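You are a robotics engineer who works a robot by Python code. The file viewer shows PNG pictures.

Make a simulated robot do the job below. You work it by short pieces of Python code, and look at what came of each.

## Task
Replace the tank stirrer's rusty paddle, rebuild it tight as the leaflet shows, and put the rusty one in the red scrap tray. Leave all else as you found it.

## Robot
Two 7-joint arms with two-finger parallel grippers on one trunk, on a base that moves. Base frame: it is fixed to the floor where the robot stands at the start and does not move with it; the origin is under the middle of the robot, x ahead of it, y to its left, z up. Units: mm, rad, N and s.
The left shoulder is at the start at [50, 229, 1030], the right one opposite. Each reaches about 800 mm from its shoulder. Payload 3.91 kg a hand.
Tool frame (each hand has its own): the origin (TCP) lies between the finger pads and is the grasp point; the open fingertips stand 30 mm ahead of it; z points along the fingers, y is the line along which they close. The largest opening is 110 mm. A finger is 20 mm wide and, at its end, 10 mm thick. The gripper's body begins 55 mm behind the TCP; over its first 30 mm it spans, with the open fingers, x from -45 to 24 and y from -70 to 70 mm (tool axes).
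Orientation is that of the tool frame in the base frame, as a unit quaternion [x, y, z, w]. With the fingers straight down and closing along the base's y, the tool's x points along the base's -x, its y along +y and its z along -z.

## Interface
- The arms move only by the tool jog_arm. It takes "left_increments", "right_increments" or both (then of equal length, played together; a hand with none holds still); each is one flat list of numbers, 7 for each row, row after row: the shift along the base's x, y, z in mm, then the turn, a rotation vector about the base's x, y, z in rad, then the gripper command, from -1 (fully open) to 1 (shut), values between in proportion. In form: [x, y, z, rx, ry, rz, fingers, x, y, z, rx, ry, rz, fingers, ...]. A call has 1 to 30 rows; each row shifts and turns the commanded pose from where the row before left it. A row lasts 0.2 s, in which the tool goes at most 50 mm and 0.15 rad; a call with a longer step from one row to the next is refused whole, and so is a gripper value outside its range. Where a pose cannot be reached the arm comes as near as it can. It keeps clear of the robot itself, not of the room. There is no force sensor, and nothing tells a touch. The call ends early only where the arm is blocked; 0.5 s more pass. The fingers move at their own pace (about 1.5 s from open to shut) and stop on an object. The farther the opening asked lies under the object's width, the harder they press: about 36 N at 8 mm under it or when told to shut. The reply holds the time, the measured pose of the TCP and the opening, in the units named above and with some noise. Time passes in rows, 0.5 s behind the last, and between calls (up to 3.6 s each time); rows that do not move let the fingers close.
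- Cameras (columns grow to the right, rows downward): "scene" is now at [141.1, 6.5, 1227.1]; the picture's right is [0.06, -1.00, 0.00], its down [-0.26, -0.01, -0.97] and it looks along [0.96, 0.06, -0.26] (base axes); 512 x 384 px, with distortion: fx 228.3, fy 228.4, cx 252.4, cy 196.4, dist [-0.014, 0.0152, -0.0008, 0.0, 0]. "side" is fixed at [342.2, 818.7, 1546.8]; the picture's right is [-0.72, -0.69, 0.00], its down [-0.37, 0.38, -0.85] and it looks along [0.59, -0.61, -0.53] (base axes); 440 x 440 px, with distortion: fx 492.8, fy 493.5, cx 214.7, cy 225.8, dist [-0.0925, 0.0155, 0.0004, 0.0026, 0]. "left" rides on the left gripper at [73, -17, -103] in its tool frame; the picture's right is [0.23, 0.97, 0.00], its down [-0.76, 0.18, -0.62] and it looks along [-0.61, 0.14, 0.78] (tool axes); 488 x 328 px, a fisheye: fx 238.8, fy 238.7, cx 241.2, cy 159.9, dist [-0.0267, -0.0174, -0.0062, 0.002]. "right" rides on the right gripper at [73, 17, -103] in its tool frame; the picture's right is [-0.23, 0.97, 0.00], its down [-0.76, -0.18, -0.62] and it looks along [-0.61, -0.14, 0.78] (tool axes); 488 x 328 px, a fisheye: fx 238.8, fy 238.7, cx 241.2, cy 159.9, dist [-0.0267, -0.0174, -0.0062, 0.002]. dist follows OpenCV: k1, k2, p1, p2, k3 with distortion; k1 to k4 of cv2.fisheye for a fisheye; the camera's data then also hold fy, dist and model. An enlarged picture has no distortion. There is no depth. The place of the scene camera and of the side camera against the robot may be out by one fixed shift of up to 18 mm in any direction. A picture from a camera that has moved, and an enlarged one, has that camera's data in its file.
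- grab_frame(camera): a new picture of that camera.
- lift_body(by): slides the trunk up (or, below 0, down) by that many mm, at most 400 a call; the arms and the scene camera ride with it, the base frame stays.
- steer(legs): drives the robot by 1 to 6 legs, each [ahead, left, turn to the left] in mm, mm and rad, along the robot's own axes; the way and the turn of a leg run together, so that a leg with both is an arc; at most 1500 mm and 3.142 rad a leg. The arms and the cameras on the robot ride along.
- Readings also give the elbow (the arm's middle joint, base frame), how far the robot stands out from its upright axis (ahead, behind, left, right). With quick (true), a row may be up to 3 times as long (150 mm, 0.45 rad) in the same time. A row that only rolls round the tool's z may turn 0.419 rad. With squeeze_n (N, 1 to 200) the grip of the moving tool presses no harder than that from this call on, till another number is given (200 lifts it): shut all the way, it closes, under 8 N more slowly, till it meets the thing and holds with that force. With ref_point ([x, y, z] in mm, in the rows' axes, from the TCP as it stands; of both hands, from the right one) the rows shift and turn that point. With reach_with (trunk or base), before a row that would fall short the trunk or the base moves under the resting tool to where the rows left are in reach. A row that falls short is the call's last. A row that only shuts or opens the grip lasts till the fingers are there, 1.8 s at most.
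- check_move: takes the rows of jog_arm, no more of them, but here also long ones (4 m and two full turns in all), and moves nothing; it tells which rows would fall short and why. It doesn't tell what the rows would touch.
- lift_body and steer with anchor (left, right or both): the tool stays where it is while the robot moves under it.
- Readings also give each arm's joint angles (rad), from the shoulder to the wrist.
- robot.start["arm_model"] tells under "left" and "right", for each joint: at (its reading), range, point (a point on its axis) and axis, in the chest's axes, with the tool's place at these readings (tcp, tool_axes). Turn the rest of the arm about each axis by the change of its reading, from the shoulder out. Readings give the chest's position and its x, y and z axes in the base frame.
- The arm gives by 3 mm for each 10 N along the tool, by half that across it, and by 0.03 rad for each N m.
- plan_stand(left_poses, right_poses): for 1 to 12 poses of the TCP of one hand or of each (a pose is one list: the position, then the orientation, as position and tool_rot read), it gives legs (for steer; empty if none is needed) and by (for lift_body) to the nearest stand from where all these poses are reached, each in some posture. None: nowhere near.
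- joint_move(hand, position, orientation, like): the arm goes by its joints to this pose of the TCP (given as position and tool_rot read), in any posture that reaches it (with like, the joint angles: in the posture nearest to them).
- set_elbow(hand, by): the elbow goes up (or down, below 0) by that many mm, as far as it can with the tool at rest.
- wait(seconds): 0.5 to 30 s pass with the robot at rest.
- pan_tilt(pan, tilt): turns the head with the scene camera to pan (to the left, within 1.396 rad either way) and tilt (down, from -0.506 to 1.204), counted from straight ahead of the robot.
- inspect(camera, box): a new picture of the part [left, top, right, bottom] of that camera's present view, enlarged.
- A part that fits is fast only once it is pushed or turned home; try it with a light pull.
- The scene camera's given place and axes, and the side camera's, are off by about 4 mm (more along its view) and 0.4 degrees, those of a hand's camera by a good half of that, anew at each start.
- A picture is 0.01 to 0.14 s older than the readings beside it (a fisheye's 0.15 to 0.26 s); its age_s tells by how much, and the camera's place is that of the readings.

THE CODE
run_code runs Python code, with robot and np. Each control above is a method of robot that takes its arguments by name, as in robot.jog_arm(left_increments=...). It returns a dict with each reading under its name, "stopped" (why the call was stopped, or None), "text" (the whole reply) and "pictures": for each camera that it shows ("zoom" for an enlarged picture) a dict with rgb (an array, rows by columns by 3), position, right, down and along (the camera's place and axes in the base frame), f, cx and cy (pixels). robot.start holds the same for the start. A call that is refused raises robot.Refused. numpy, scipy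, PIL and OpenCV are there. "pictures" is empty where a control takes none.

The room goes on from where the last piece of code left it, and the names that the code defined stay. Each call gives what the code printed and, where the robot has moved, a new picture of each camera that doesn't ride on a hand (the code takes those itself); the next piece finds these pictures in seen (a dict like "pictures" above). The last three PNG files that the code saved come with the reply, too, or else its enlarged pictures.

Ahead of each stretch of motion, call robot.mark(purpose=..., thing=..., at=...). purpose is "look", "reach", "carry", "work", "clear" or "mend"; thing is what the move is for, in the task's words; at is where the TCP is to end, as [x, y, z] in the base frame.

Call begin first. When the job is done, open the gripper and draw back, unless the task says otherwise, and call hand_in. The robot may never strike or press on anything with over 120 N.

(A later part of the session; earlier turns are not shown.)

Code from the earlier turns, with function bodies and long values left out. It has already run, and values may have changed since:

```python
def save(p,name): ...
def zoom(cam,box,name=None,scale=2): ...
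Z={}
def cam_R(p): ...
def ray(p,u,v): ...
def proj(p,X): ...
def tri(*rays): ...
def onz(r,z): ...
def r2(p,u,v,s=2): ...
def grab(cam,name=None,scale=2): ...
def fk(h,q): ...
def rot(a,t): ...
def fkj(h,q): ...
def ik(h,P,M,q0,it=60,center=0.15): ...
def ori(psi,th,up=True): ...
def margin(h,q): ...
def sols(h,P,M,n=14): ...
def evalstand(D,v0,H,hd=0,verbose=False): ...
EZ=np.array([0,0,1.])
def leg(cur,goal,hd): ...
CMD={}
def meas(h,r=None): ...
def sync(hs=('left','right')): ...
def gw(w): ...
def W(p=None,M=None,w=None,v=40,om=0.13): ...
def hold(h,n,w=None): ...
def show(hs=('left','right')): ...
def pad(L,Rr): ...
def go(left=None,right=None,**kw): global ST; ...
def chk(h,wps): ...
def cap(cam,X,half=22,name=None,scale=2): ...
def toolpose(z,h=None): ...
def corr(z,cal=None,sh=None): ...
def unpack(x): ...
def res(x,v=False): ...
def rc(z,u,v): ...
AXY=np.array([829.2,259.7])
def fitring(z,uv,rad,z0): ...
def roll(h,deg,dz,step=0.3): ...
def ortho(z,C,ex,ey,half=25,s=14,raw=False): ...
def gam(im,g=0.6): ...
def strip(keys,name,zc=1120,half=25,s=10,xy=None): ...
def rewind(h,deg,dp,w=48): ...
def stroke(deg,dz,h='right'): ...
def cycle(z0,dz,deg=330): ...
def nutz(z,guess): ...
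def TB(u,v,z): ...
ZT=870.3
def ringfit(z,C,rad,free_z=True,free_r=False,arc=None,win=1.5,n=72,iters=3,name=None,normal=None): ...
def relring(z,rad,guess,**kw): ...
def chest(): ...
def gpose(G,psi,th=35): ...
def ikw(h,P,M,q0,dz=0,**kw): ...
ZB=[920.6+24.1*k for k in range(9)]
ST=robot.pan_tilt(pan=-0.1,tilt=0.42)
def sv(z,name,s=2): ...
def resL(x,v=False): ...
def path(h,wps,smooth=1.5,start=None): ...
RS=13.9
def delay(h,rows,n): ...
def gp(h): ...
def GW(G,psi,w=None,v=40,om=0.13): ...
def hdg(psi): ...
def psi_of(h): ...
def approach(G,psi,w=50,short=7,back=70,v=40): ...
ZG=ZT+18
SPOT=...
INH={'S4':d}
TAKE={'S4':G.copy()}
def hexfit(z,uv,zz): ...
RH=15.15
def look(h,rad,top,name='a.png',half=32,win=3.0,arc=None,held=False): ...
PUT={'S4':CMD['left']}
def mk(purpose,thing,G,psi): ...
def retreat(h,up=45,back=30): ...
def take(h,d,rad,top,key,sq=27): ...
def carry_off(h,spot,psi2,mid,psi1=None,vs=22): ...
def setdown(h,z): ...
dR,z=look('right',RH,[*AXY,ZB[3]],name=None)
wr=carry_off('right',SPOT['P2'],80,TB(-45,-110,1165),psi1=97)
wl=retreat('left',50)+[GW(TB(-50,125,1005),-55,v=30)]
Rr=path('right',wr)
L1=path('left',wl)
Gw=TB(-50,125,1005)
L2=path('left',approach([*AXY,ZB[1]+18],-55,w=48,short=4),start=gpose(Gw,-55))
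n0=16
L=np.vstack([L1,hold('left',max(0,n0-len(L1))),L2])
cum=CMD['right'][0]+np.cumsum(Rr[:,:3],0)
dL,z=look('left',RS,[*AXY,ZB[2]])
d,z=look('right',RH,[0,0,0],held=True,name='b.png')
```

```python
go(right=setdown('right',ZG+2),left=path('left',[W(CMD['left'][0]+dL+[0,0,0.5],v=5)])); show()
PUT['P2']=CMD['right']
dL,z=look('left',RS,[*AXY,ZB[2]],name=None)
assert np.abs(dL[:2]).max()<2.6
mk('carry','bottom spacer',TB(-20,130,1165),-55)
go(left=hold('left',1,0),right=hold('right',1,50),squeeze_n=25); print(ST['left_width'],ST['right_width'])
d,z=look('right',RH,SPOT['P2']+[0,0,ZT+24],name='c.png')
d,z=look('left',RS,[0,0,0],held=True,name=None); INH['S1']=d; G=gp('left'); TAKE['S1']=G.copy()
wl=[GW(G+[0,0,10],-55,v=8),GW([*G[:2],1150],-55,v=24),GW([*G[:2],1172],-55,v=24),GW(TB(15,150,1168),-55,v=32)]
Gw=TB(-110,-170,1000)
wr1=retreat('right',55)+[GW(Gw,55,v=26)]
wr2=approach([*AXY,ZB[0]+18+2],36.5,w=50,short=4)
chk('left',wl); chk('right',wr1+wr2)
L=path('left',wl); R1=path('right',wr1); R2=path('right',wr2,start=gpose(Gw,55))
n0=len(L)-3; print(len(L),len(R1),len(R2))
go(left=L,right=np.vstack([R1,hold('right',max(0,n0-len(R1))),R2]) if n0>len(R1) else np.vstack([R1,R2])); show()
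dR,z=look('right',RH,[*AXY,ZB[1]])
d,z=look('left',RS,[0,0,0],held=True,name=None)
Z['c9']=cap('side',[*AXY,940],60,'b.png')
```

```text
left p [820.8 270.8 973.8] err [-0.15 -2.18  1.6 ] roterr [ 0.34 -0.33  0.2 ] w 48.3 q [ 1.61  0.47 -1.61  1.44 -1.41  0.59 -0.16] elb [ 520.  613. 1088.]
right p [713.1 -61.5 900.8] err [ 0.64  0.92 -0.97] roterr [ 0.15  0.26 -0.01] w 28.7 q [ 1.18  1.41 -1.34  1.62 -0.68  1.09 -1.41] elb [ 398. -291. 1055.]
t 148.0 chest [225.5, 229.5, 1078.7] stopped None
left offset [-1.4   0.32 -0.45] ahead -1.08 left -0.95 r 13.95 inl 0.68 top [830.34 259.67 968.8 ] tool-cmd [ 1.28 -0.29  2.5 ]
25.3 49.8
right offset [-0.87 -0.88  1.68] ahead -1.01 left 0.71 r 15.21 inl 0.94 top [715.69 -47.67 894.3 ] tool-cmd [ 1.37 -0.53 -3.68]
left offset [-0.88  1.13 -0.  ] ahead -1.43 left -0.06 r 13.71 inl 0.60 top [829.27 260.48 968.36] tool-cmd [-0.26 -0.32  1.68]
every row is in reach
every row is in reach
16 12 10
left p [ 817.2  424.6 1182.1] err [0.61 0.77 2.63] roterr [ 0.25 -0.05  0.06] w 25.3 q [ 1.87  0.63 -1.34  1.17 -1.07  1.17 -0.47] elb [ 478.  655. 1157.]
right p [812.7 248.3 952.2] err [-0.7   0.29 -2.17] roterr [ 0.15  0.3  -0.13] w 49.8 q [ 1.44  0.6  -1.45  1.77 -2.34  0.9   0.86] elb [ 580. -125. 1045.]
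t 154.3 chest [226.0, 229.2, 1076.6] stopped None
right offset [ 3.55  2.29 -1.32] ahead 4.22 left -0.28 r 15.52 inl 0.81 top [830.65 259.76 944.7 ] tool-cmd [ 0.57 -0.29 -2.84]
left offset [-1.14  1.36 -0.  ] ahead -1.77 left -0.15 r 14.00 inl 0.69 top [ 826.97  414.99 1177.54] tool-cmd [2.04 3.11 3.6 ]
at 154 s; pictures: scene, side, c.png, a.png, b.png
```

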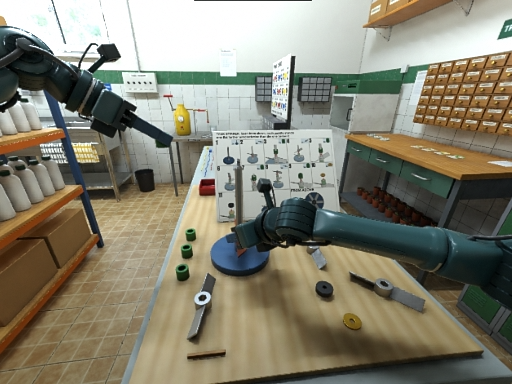

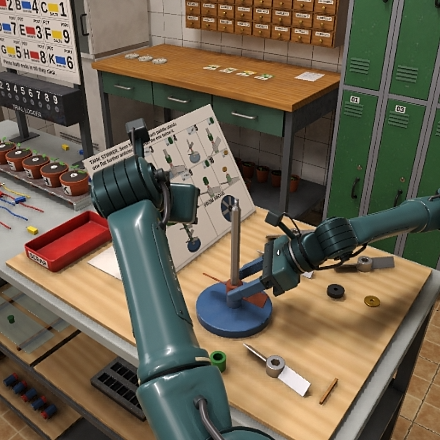

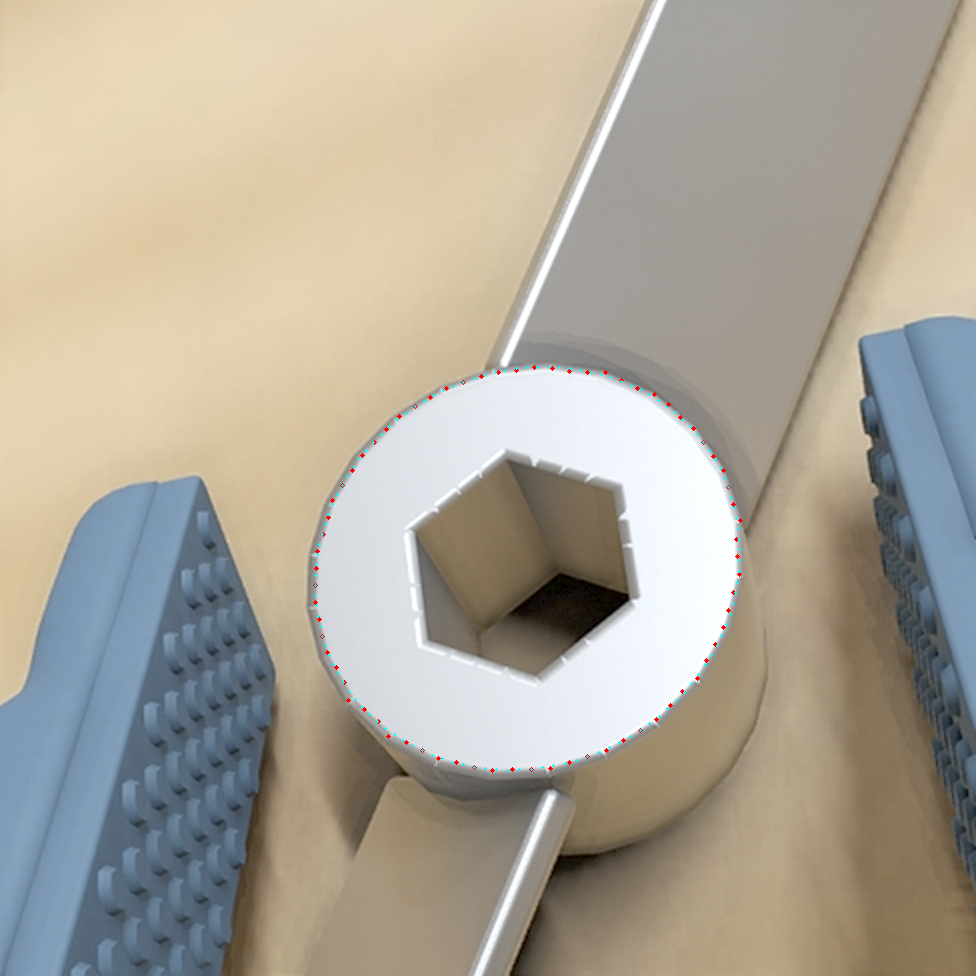

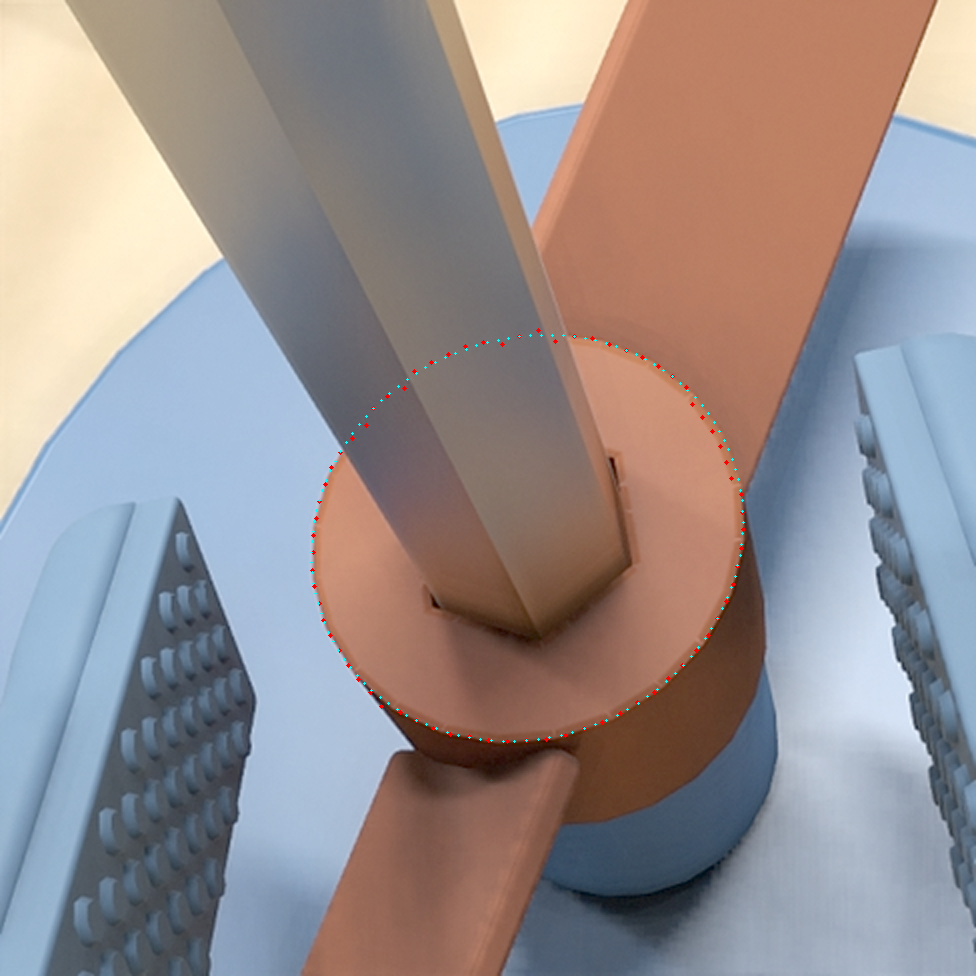

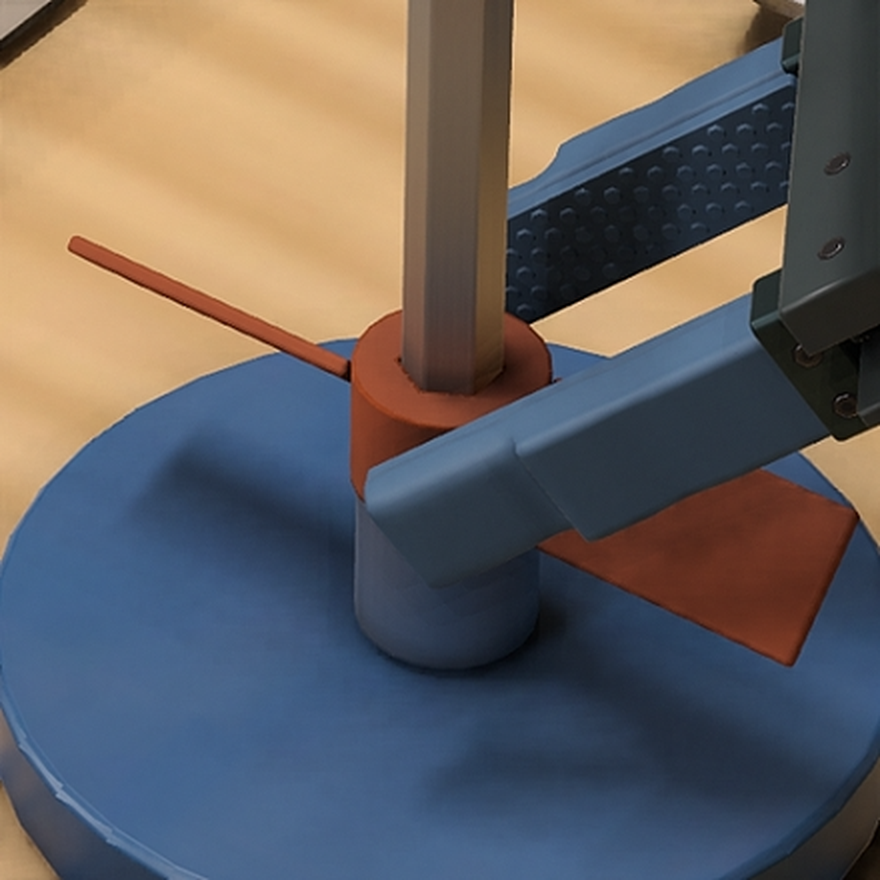

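```python
take('right',dR*0.9,RH,[*AXY,ZB[1]],'R',sq=30)
assert 26<ST['right_width']<31
SPOT['R']=TB(-148,-72,0)
mk('carry','rusty paddle',SPOT['R']+[0,0,ZG],62)
wr=carry_off('right',SPOT['R'],62,TB(-85,-45,1168),psi1=37)
chk('right',wr)
go(right=path('right',wr)); show(['right'])
assert ST['right_width']>24
d,z=look('right',RH,[0,0,0],held=True,name='b.png')
Z['d7']=cap('side',[848,70,885],75,'c.png')
```

```text
right offset [-0.72  0.85  0.53] ahead -0.07 left 1.11 r 15.63 inl 0.82 top [829.16 259.67 944.7 ] tool-cmd [ 0.13 -0.96 -3.5 ]
width 28.5
right offset [-0.55 -0.56 -0.  ] ahead -0.78 left -0.12 r 15.31 inl 0.60 top [827.45 259.11 944.12] tool-cmd [-1.71 -0.18 -3.56]
every row is in reach
right p [683.8 156.4 925.5] err [ 0.52  0.5  -3.27] roterr [ 0.16  0.36 -0.4 ] w 28.5 q [ 1.24  1.13 -1.35  2.2  -1.84  0.63  0.14] elb [ 473. -251. 1033.]
t 161.7 chest [226.1, 229.1, 1076.7] stopped None
right offset [-0.1 -0.2  0. ] ahead -0.22 left -0.01 r 15.72 inl 0.79 top [691.71 168.82 920.73] tool-cmd [ 0.84 -1.36 -2.58]
at 162 s; pictures: scene, side, a.png, b.png, c.png
```

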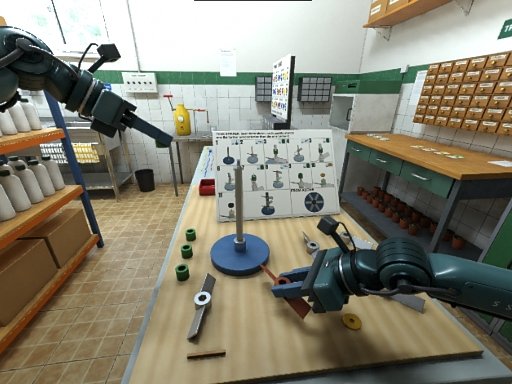

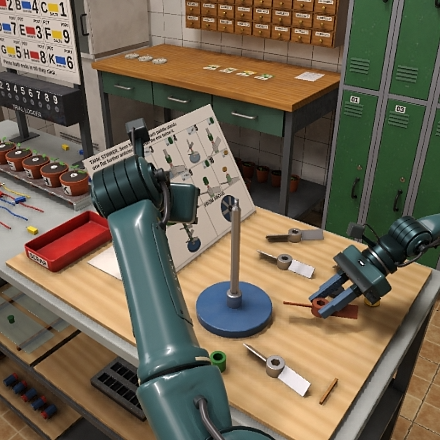

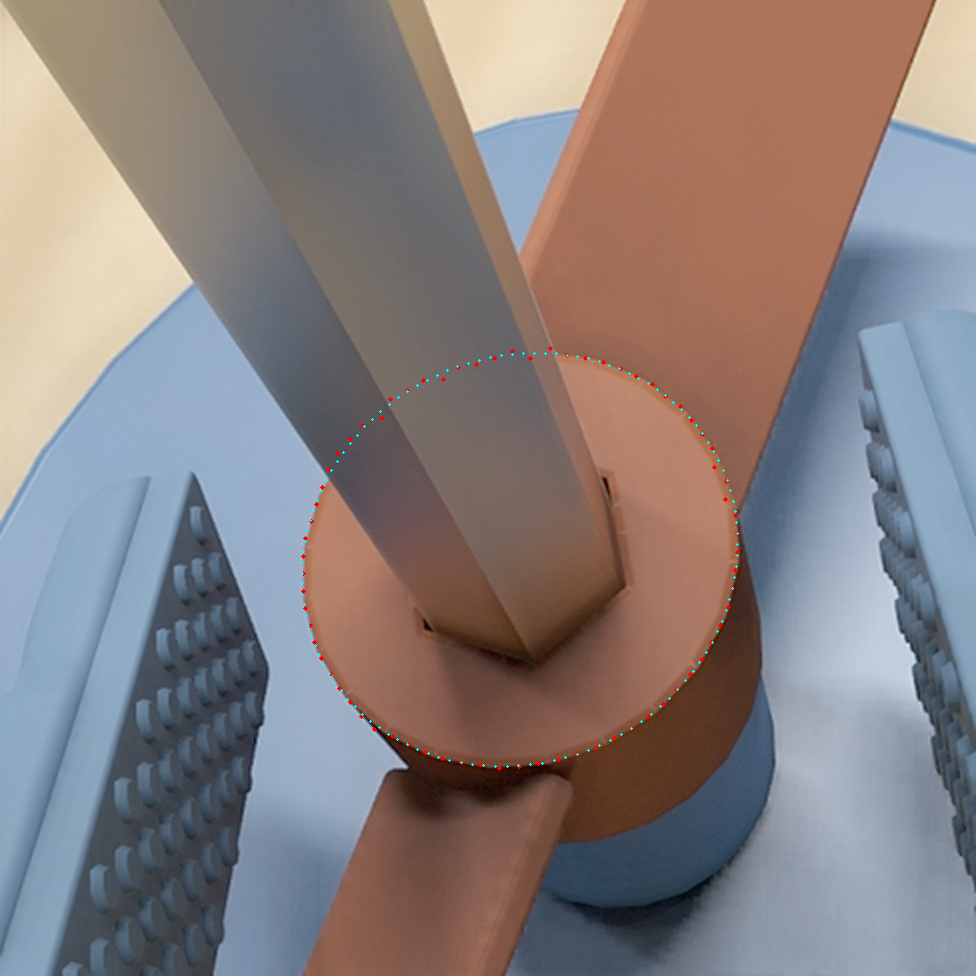

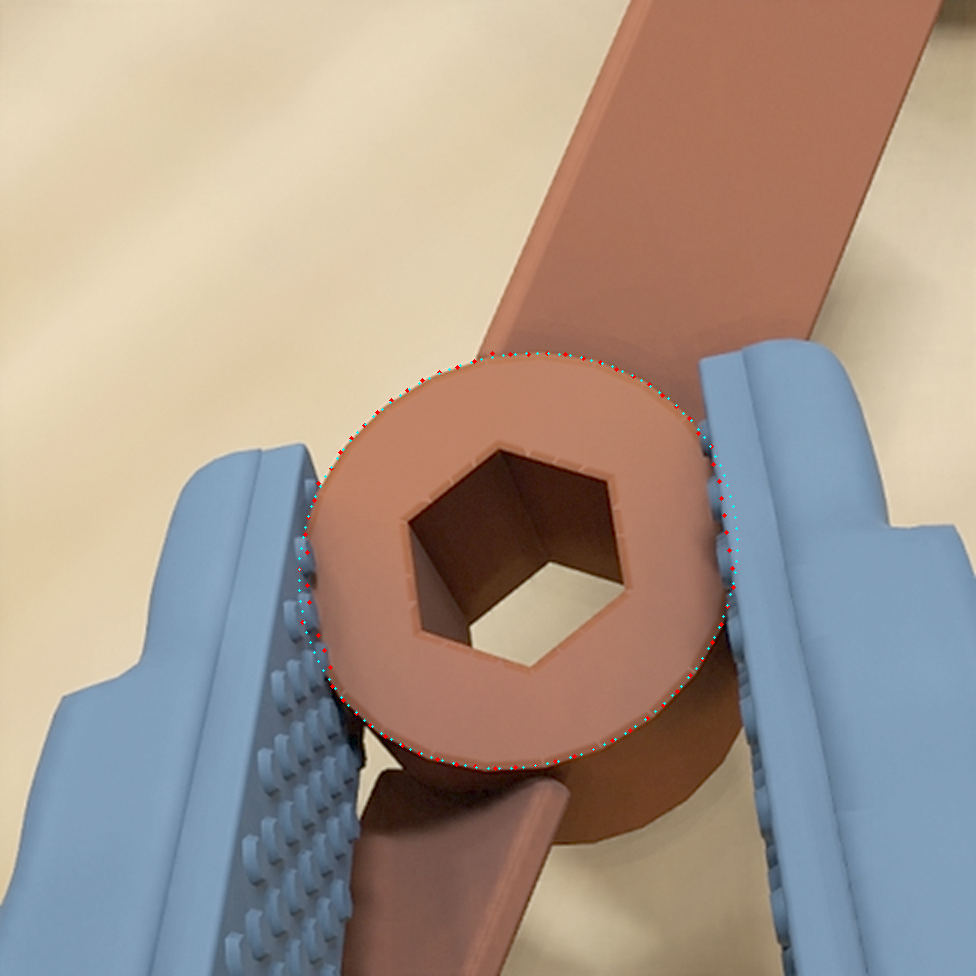

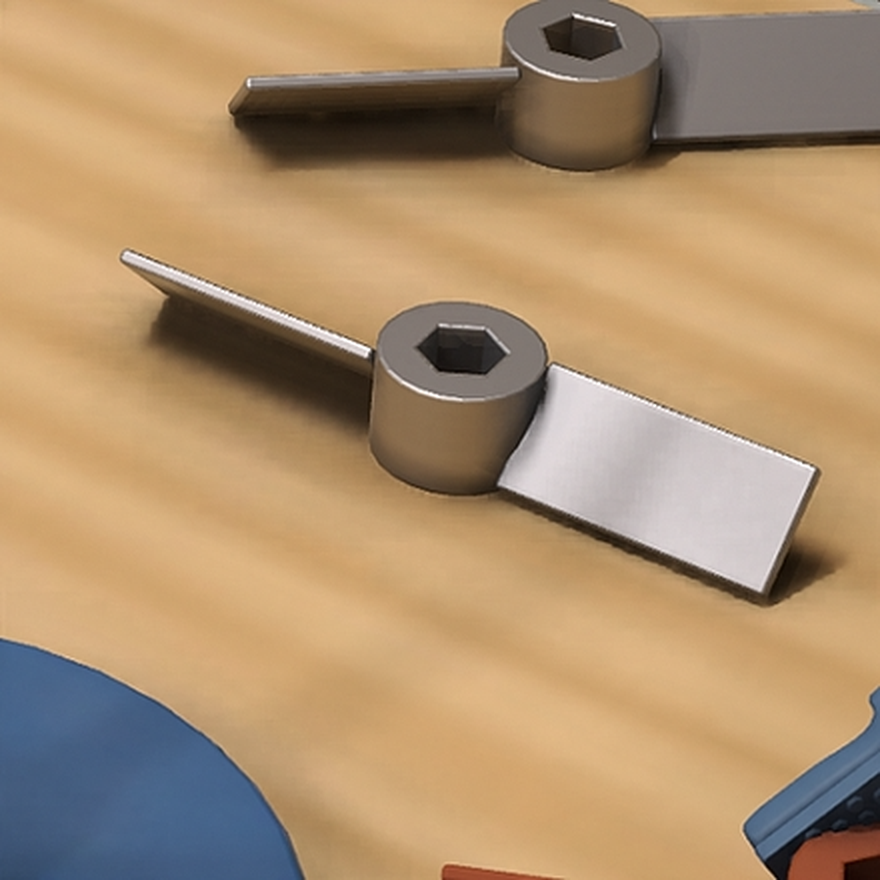

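```python
go(right=setdown('right',ZG+2)); show(['right']); PUT['R']=CMD['right']
mk('clear','rusty paddle',SPOT['R']+[0,0,ZG+60],62)
go(right=hold('right',1,50))
d,z=look('right',RH,SPOT['R']+[0,0,ZT+24],name='c.png'); RUST=gp('right')+d
SP=onz(rc(Z['d7'],462,349),ZT+24); print(SP)
mk('reach','new paddle',[*SP[:2],ZG],37.5)
G=gp('right')
wr=[GW(G+[-4,-8,28],62,v=18),GW(G+[15,-35,65],58,v=28)]+approach([*SP[:2],ZG+3],37.5,w=50,short=4,v=32)
chk('right',wr)
go(right=path('right',wr)); show(['right'])
dR,z=look('right',RH,[*SP[:2],ZT+24],win=4)
```

```text
right p [683.1 156.8 900.3] err [-0.18  0.9  -1.47] roterr [ 0.24  0.23 -0.38] w 28.5 q [ 1.18  1.12 -1.37  2.18 -1.91  0.58  0.14] elb [ 472. -249. 1024.]
t 163.0 chest [225.8, 229.1, 1076.8] stopped None
right offset [-0.31  0.3   0.81] ahead 0.12 left 0.41 r 15.78 inl 0.99 top [691.16 170.98 894.3 ] tool-cmd [ 0.59  0.26 -2.82]
[846.53  72.06 894.3 ]
every row is in reach
right p [831.4  60.9 901.7] err [ 0.47  0.8  -3.37] roterr [0.51 0.31 0.04] w 49.7 q [ 1.23  1.07 -1.34  1.78 -1.96  0.59  0.28] elb [ 487. -237. 1024.]
t 166.9 chest [226.0, 229.2, 1076.1] stopped None
right offset [ 6.51 -0.12 -3.09] ahead 5.07 left -4.09 r 15.05 inl 0.90 top [849.93  69.8  894.3 ] tool-cmd [-0.45 -0.23 -2.21]
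at 167 s; pictures: scene, side, c.png, a.png
```

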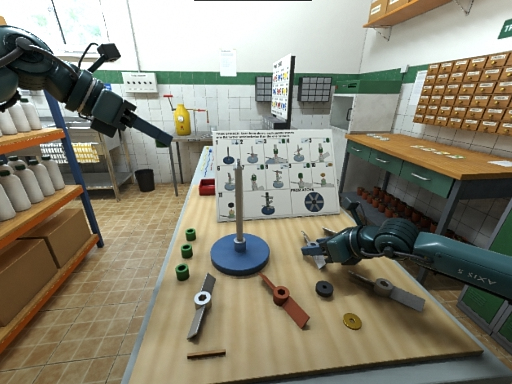

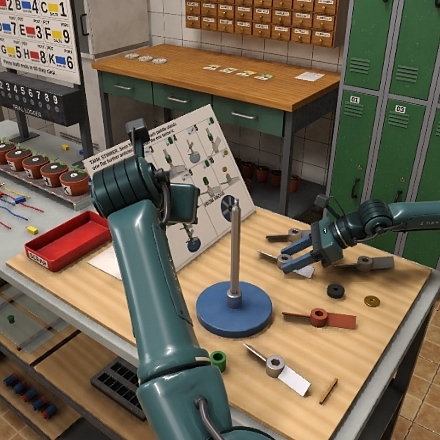

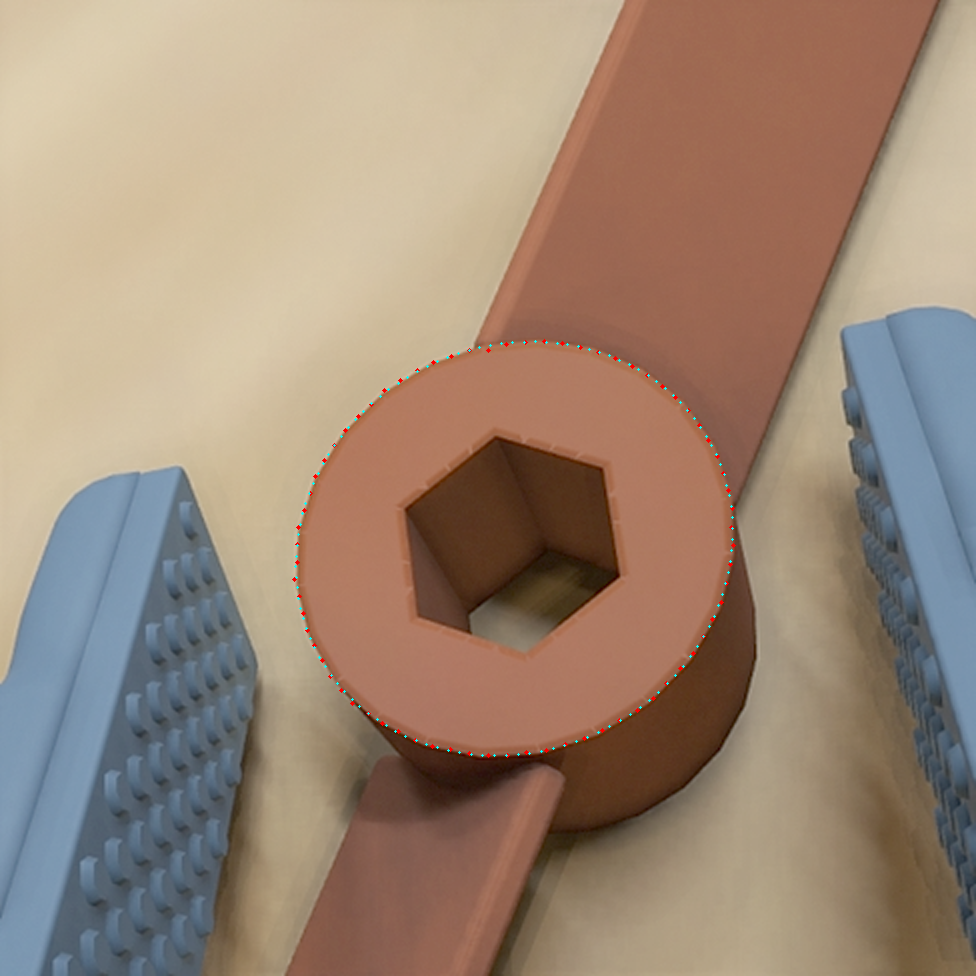

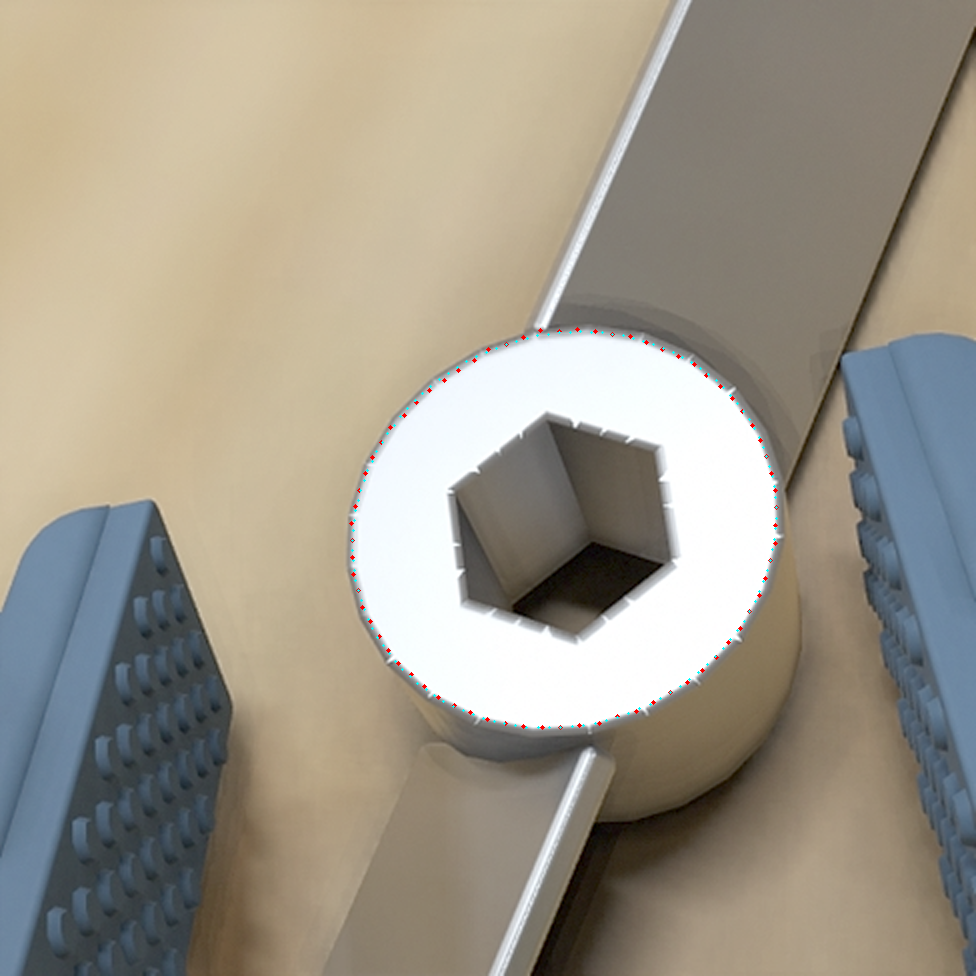

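```python
take('right',dR+[0,0,0.5],RH,[*SP[:2],ZT+24],'N',sq=30)
assert 26<ST['right_width']<31
print('axis in commanded space',{k:(TAKE[k]+INH[k])[:2] for k in TAKE if k!='N'})
AXC={'right':np.array([829.2,260.2]),'left':np.array([829.0,259.5])}
def carry_on(h,psi,mid,inh,zh):
    G=gp(h); p0=psi_of(h); o=rot(EZ,np.radians(psi-p0))@np.r_[inh[:2],0]; T=np.r_[AXC[h],zh]-o
    return [GW(G+[0,0,14],p0,v=10),GW(G+[0,0,60],p0,v=28),GW(mid,(p0+3*psi)/4,v=40),GW(0.3*np.r_[mid[:2],0]+0.7*np.r_[T[:2],0]+[0,0,1182],psi,v=34),GW([*T[:2],zh+14],psi,v=22),GW(T,psi,v=10)]
mk('carry','new paddle',[*AXY,ZB[0]+18],37)
wr=carry_on('right',37,TB(-8,-135,1150),INH['N'],1154)
chk('right',wr)
go(right=np.vstack([path('right',wr),hold('right',1)])); show(['right'])
d,z=look('right',RH,[0,0,0],held=True,half=45)
Z['h1']=cap('side',[*AXY,1130],40); Z['h2']=cap('scene',[*AXY,1130],40)
strip(['h1','h2'],'b.png',1135,40,10)
```

```text
right offset [-0.79 -0.81 -0.15] ahead -1.12 left -0.15 r 15.16 inl 0.97 top [849.09  70.13 894.3 ] tool-cmd [-0.48  0.9  -2.55]
width 28.9
right offset [-1.61 -1.28  0.  ] ahead -2.06 left -0.02 r 15.11 inl 0.81 top [848.56  69.85 894.43] tool-cmd [-0.21  1.11 -2.57]
axis in commanded space {'S4': array([828.4 , 259.18]), 'P4': array([829.23, 261.09]), 'S3': array([828.69, 260.69]), 'P3': array([828.79, 261.53]), 'S2': array([829.59, 258.61]), 'P2': array([828.35, 260.14]), 'S1': array([829.46, 260.7 ]), 'R': array([829.21, 259.25])}
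every row is in reach
right p [ 818.2  249.7 1162.1] err [ 0.46 -1.9  -3.37] roterr [ 0.25 -0.04 -0.08] w 28.9 q [ 1.8   0.5  -1.26  1.55 -1.88  1.17  0.59] elb [ 585.  -95. 1147.]
t 172.7 chest [224.1, 227.7, 1075.0] stopped None
right offset [-1.47 -1.17  0.  ] ahead -1.87 left -0.04 r 15.26 inl 0.67 top [ 829.29  257.84 1157.44] tool-cmd [-0.07 -2.56 -2.66]
at 173 s; pictures: scene, side, a.png, b.png
```

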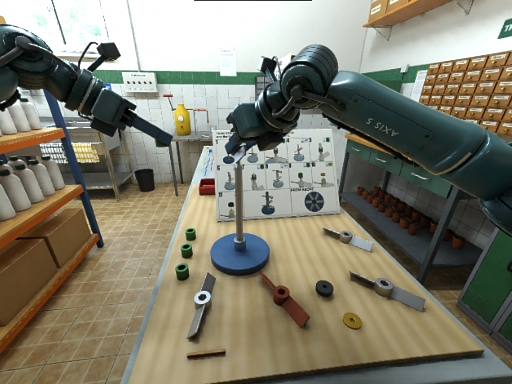

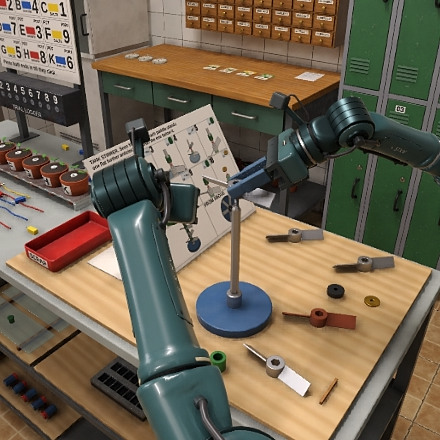

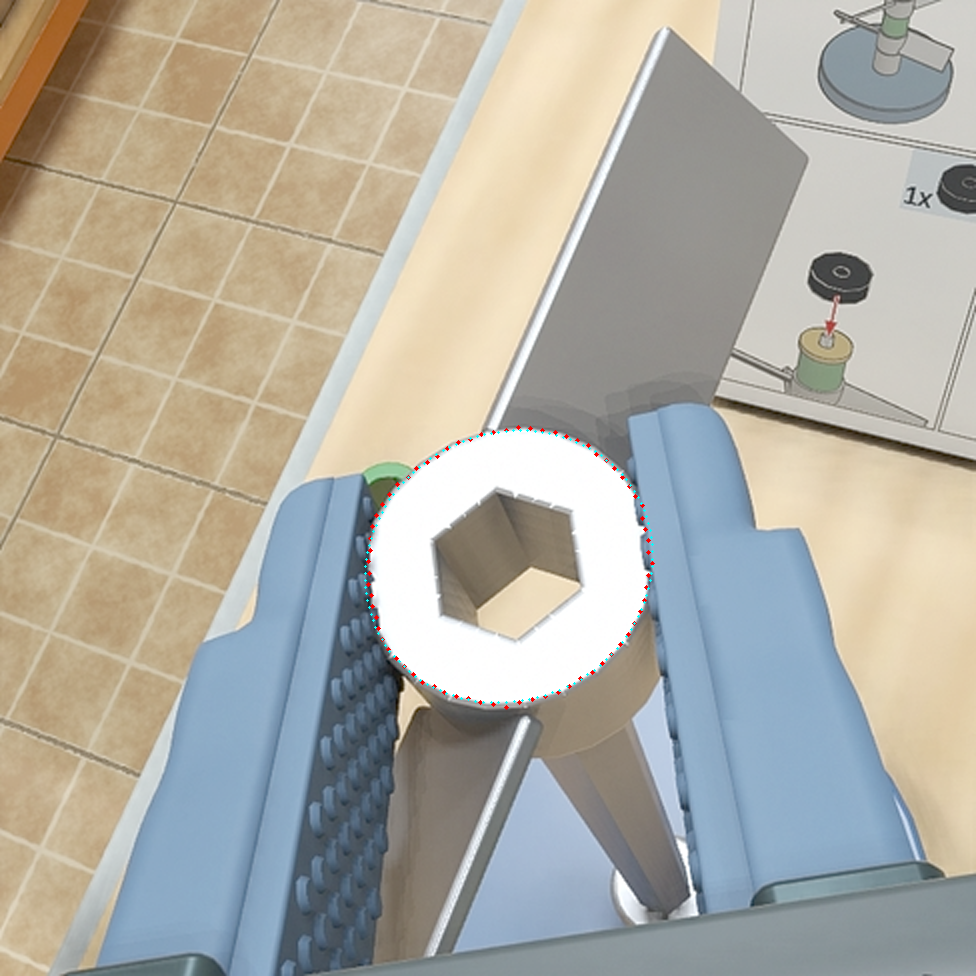

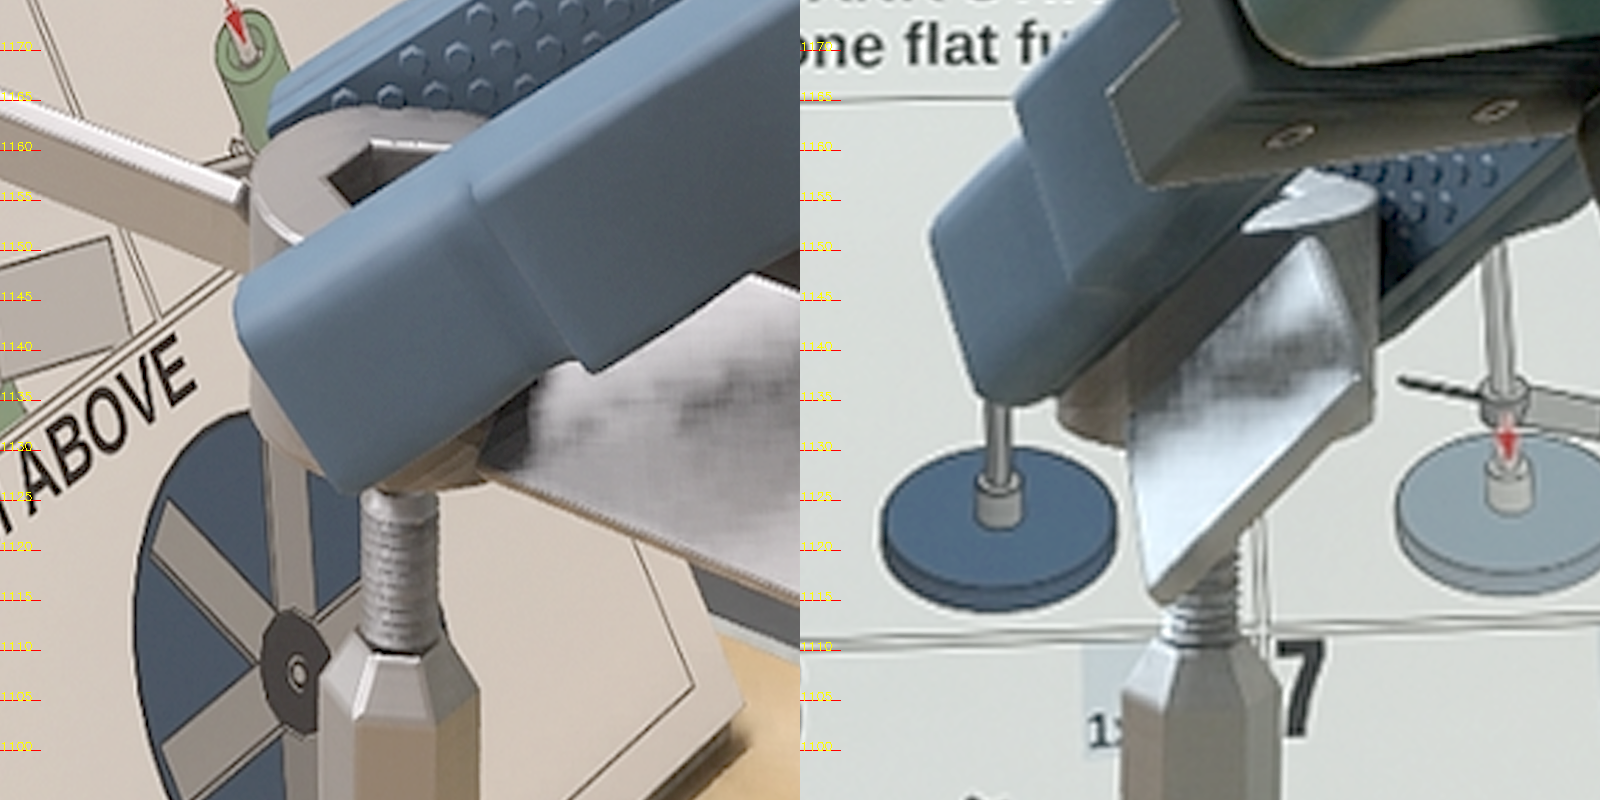

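```python
def edgehead(z,p,q,zz):
    a=onz(rc(z,*p),zz); b=onz(rc(z,*q),zz); return float(np.degrees(np.arctan2(*(b-a)[1::-1])))
print('heading',edgehead(z,(492,430),(664,32),1155),hexfit(z,[(498,492),(434,541),(440,612),(519,639),(582,588),(571,513)],1157.4))
def enter(h,dxy,psi,zto=1118):
    G=gp(h)+np.r_[dxy,0]
    go(**{h:np.vstack([path(h,[GW(G+[0,0,-3],psi,v=4),GW([*G[:2],zto],psi,v=8)]),hold(h,1)])}); show([h])
enter('right',[-0.1,1.7],37,1118)
d,z=look('right',RH,[0,0,0],held=True)
Z['h1']=cap('side',[*AXY,1110],40); Z['h2']=cap('scene',[*AXY,1110],40)
strip(['h1','h2'],'b.png',1110,40,10)
```

```text
heading 7.649967115129988 (array([829.24, 257.74]), np.float64(-8.507769324538833), np.float64(6.895621044439423), np.float64(0.3750048913853741))
right p [ 817.3  252.9 1126.1] err [-0.34 -0.4  -3.37] roterr [ 0.29 -0.14 -0.1 ] w 28.9 q [ 1.74  0.52 -1.28  1.62 -1.95  1.13  0.64] elb [ 587.  -99. 1128.]
t 174.5 chest [223.9, 227.5, 1075.0] stopped None
right offset [-1.44 -1.2  -0.  ] ahead -1.87 left -0.09 r 15.26 inl 0.56 top [ 829.11  259.44 1121.43] tool-cmd [-0.18 -2.56 -2.62]
at 174 s; pictures: scene, side, a.png, b.png
```

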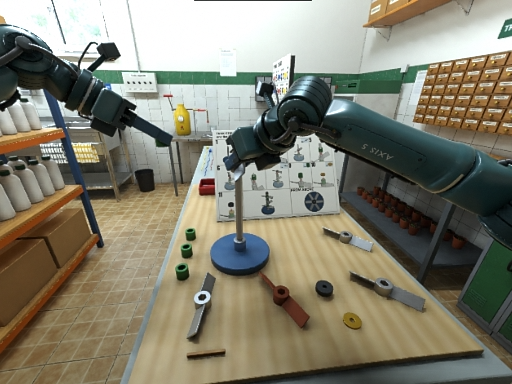

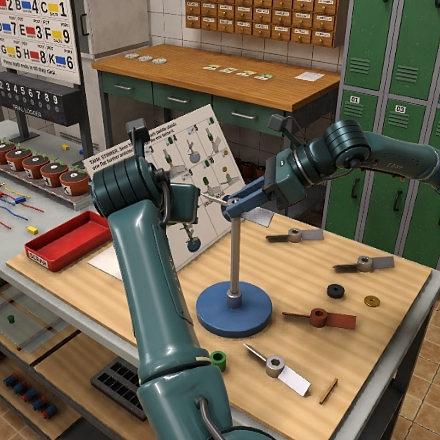

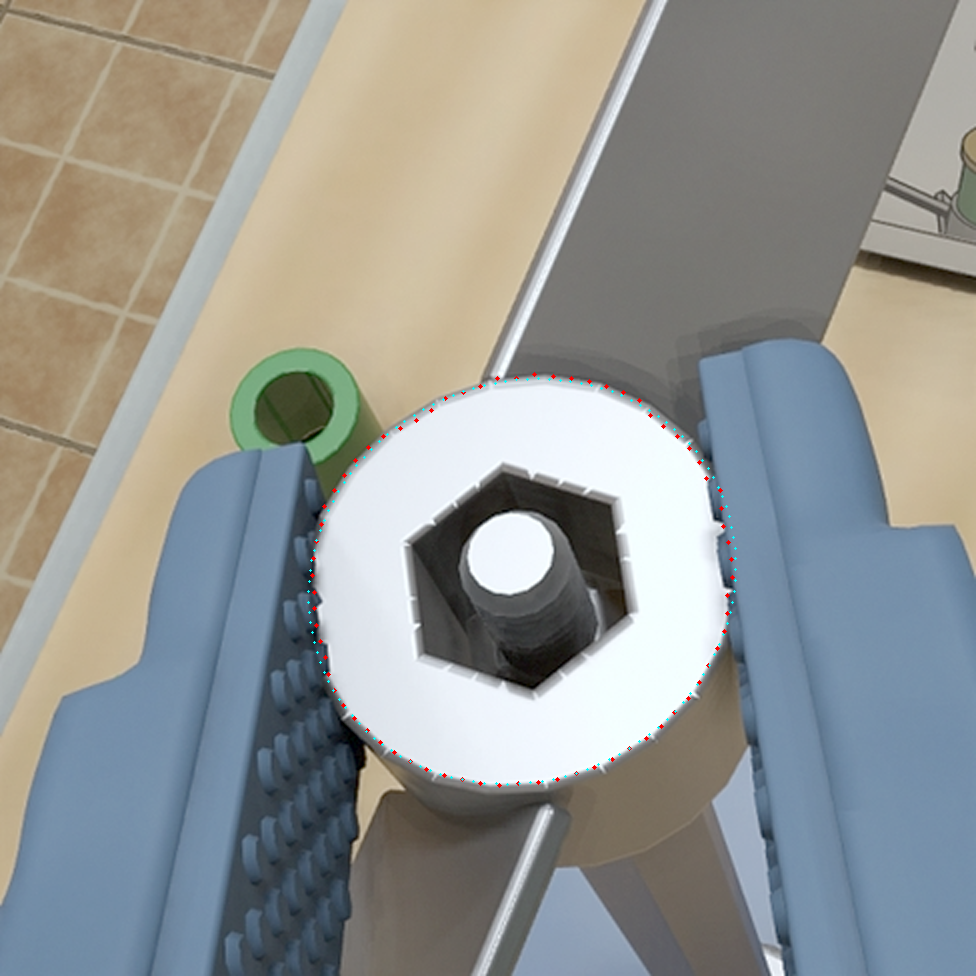

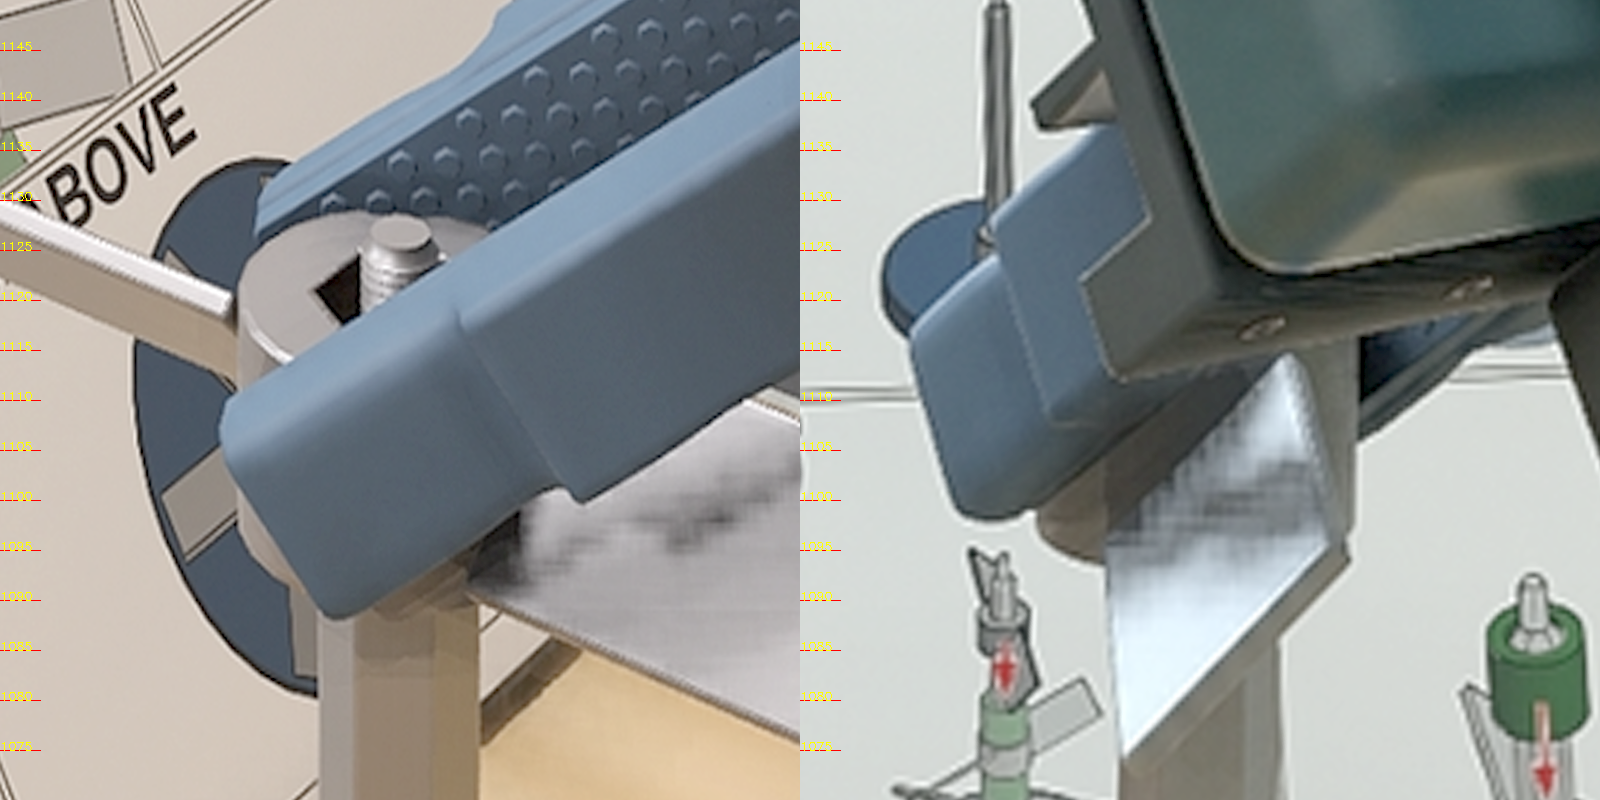

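```python
def slide(h,zend,dxy=(0,0),v=22):
    G=gp(h); psi=psi_of(h); E=np.r_[G[:2]+np.array(dxy),zend]
    go(**{h:np.vstack([path(h,[GW(E+[0,0,12],psi,v=v),GW(E,psi,v=6)]),hold(h,1)])}); show([h])
slide('right',940.6,(0,-0.8))
d,z=look('right',RH,[0,0,0],held=True)
Z['h1']=cap('side',[*AXY,930],40); Z['h2']=cap('scene',[*AXY,930],40)
strip([Z['c9'],'h1','h2'],'b.png',925,40,7)
```

```text
right p [817.2 251.1 950.4] err [-0.44 -1.4  -1.67] roterr [ 0.43 -0.25 -0.03] w 28.9 q [ 1.41  0.59 -1.43  1.75 -2.34  0.88  0.83] elb [ 580. -123. 1040.]
t 176.9 chest [225.0, 228.9, 1078.4] stopped None
right offset [-1.6  -1.35  0.  ] ahead -2.09 left -0.10 r 15.12 inl 0.61 top [828.77 258.59 944.99] tool-cmd [-0.35 -2.55 -1.72]
at 177 s; pictures: scene, side, a.png, b.png
```

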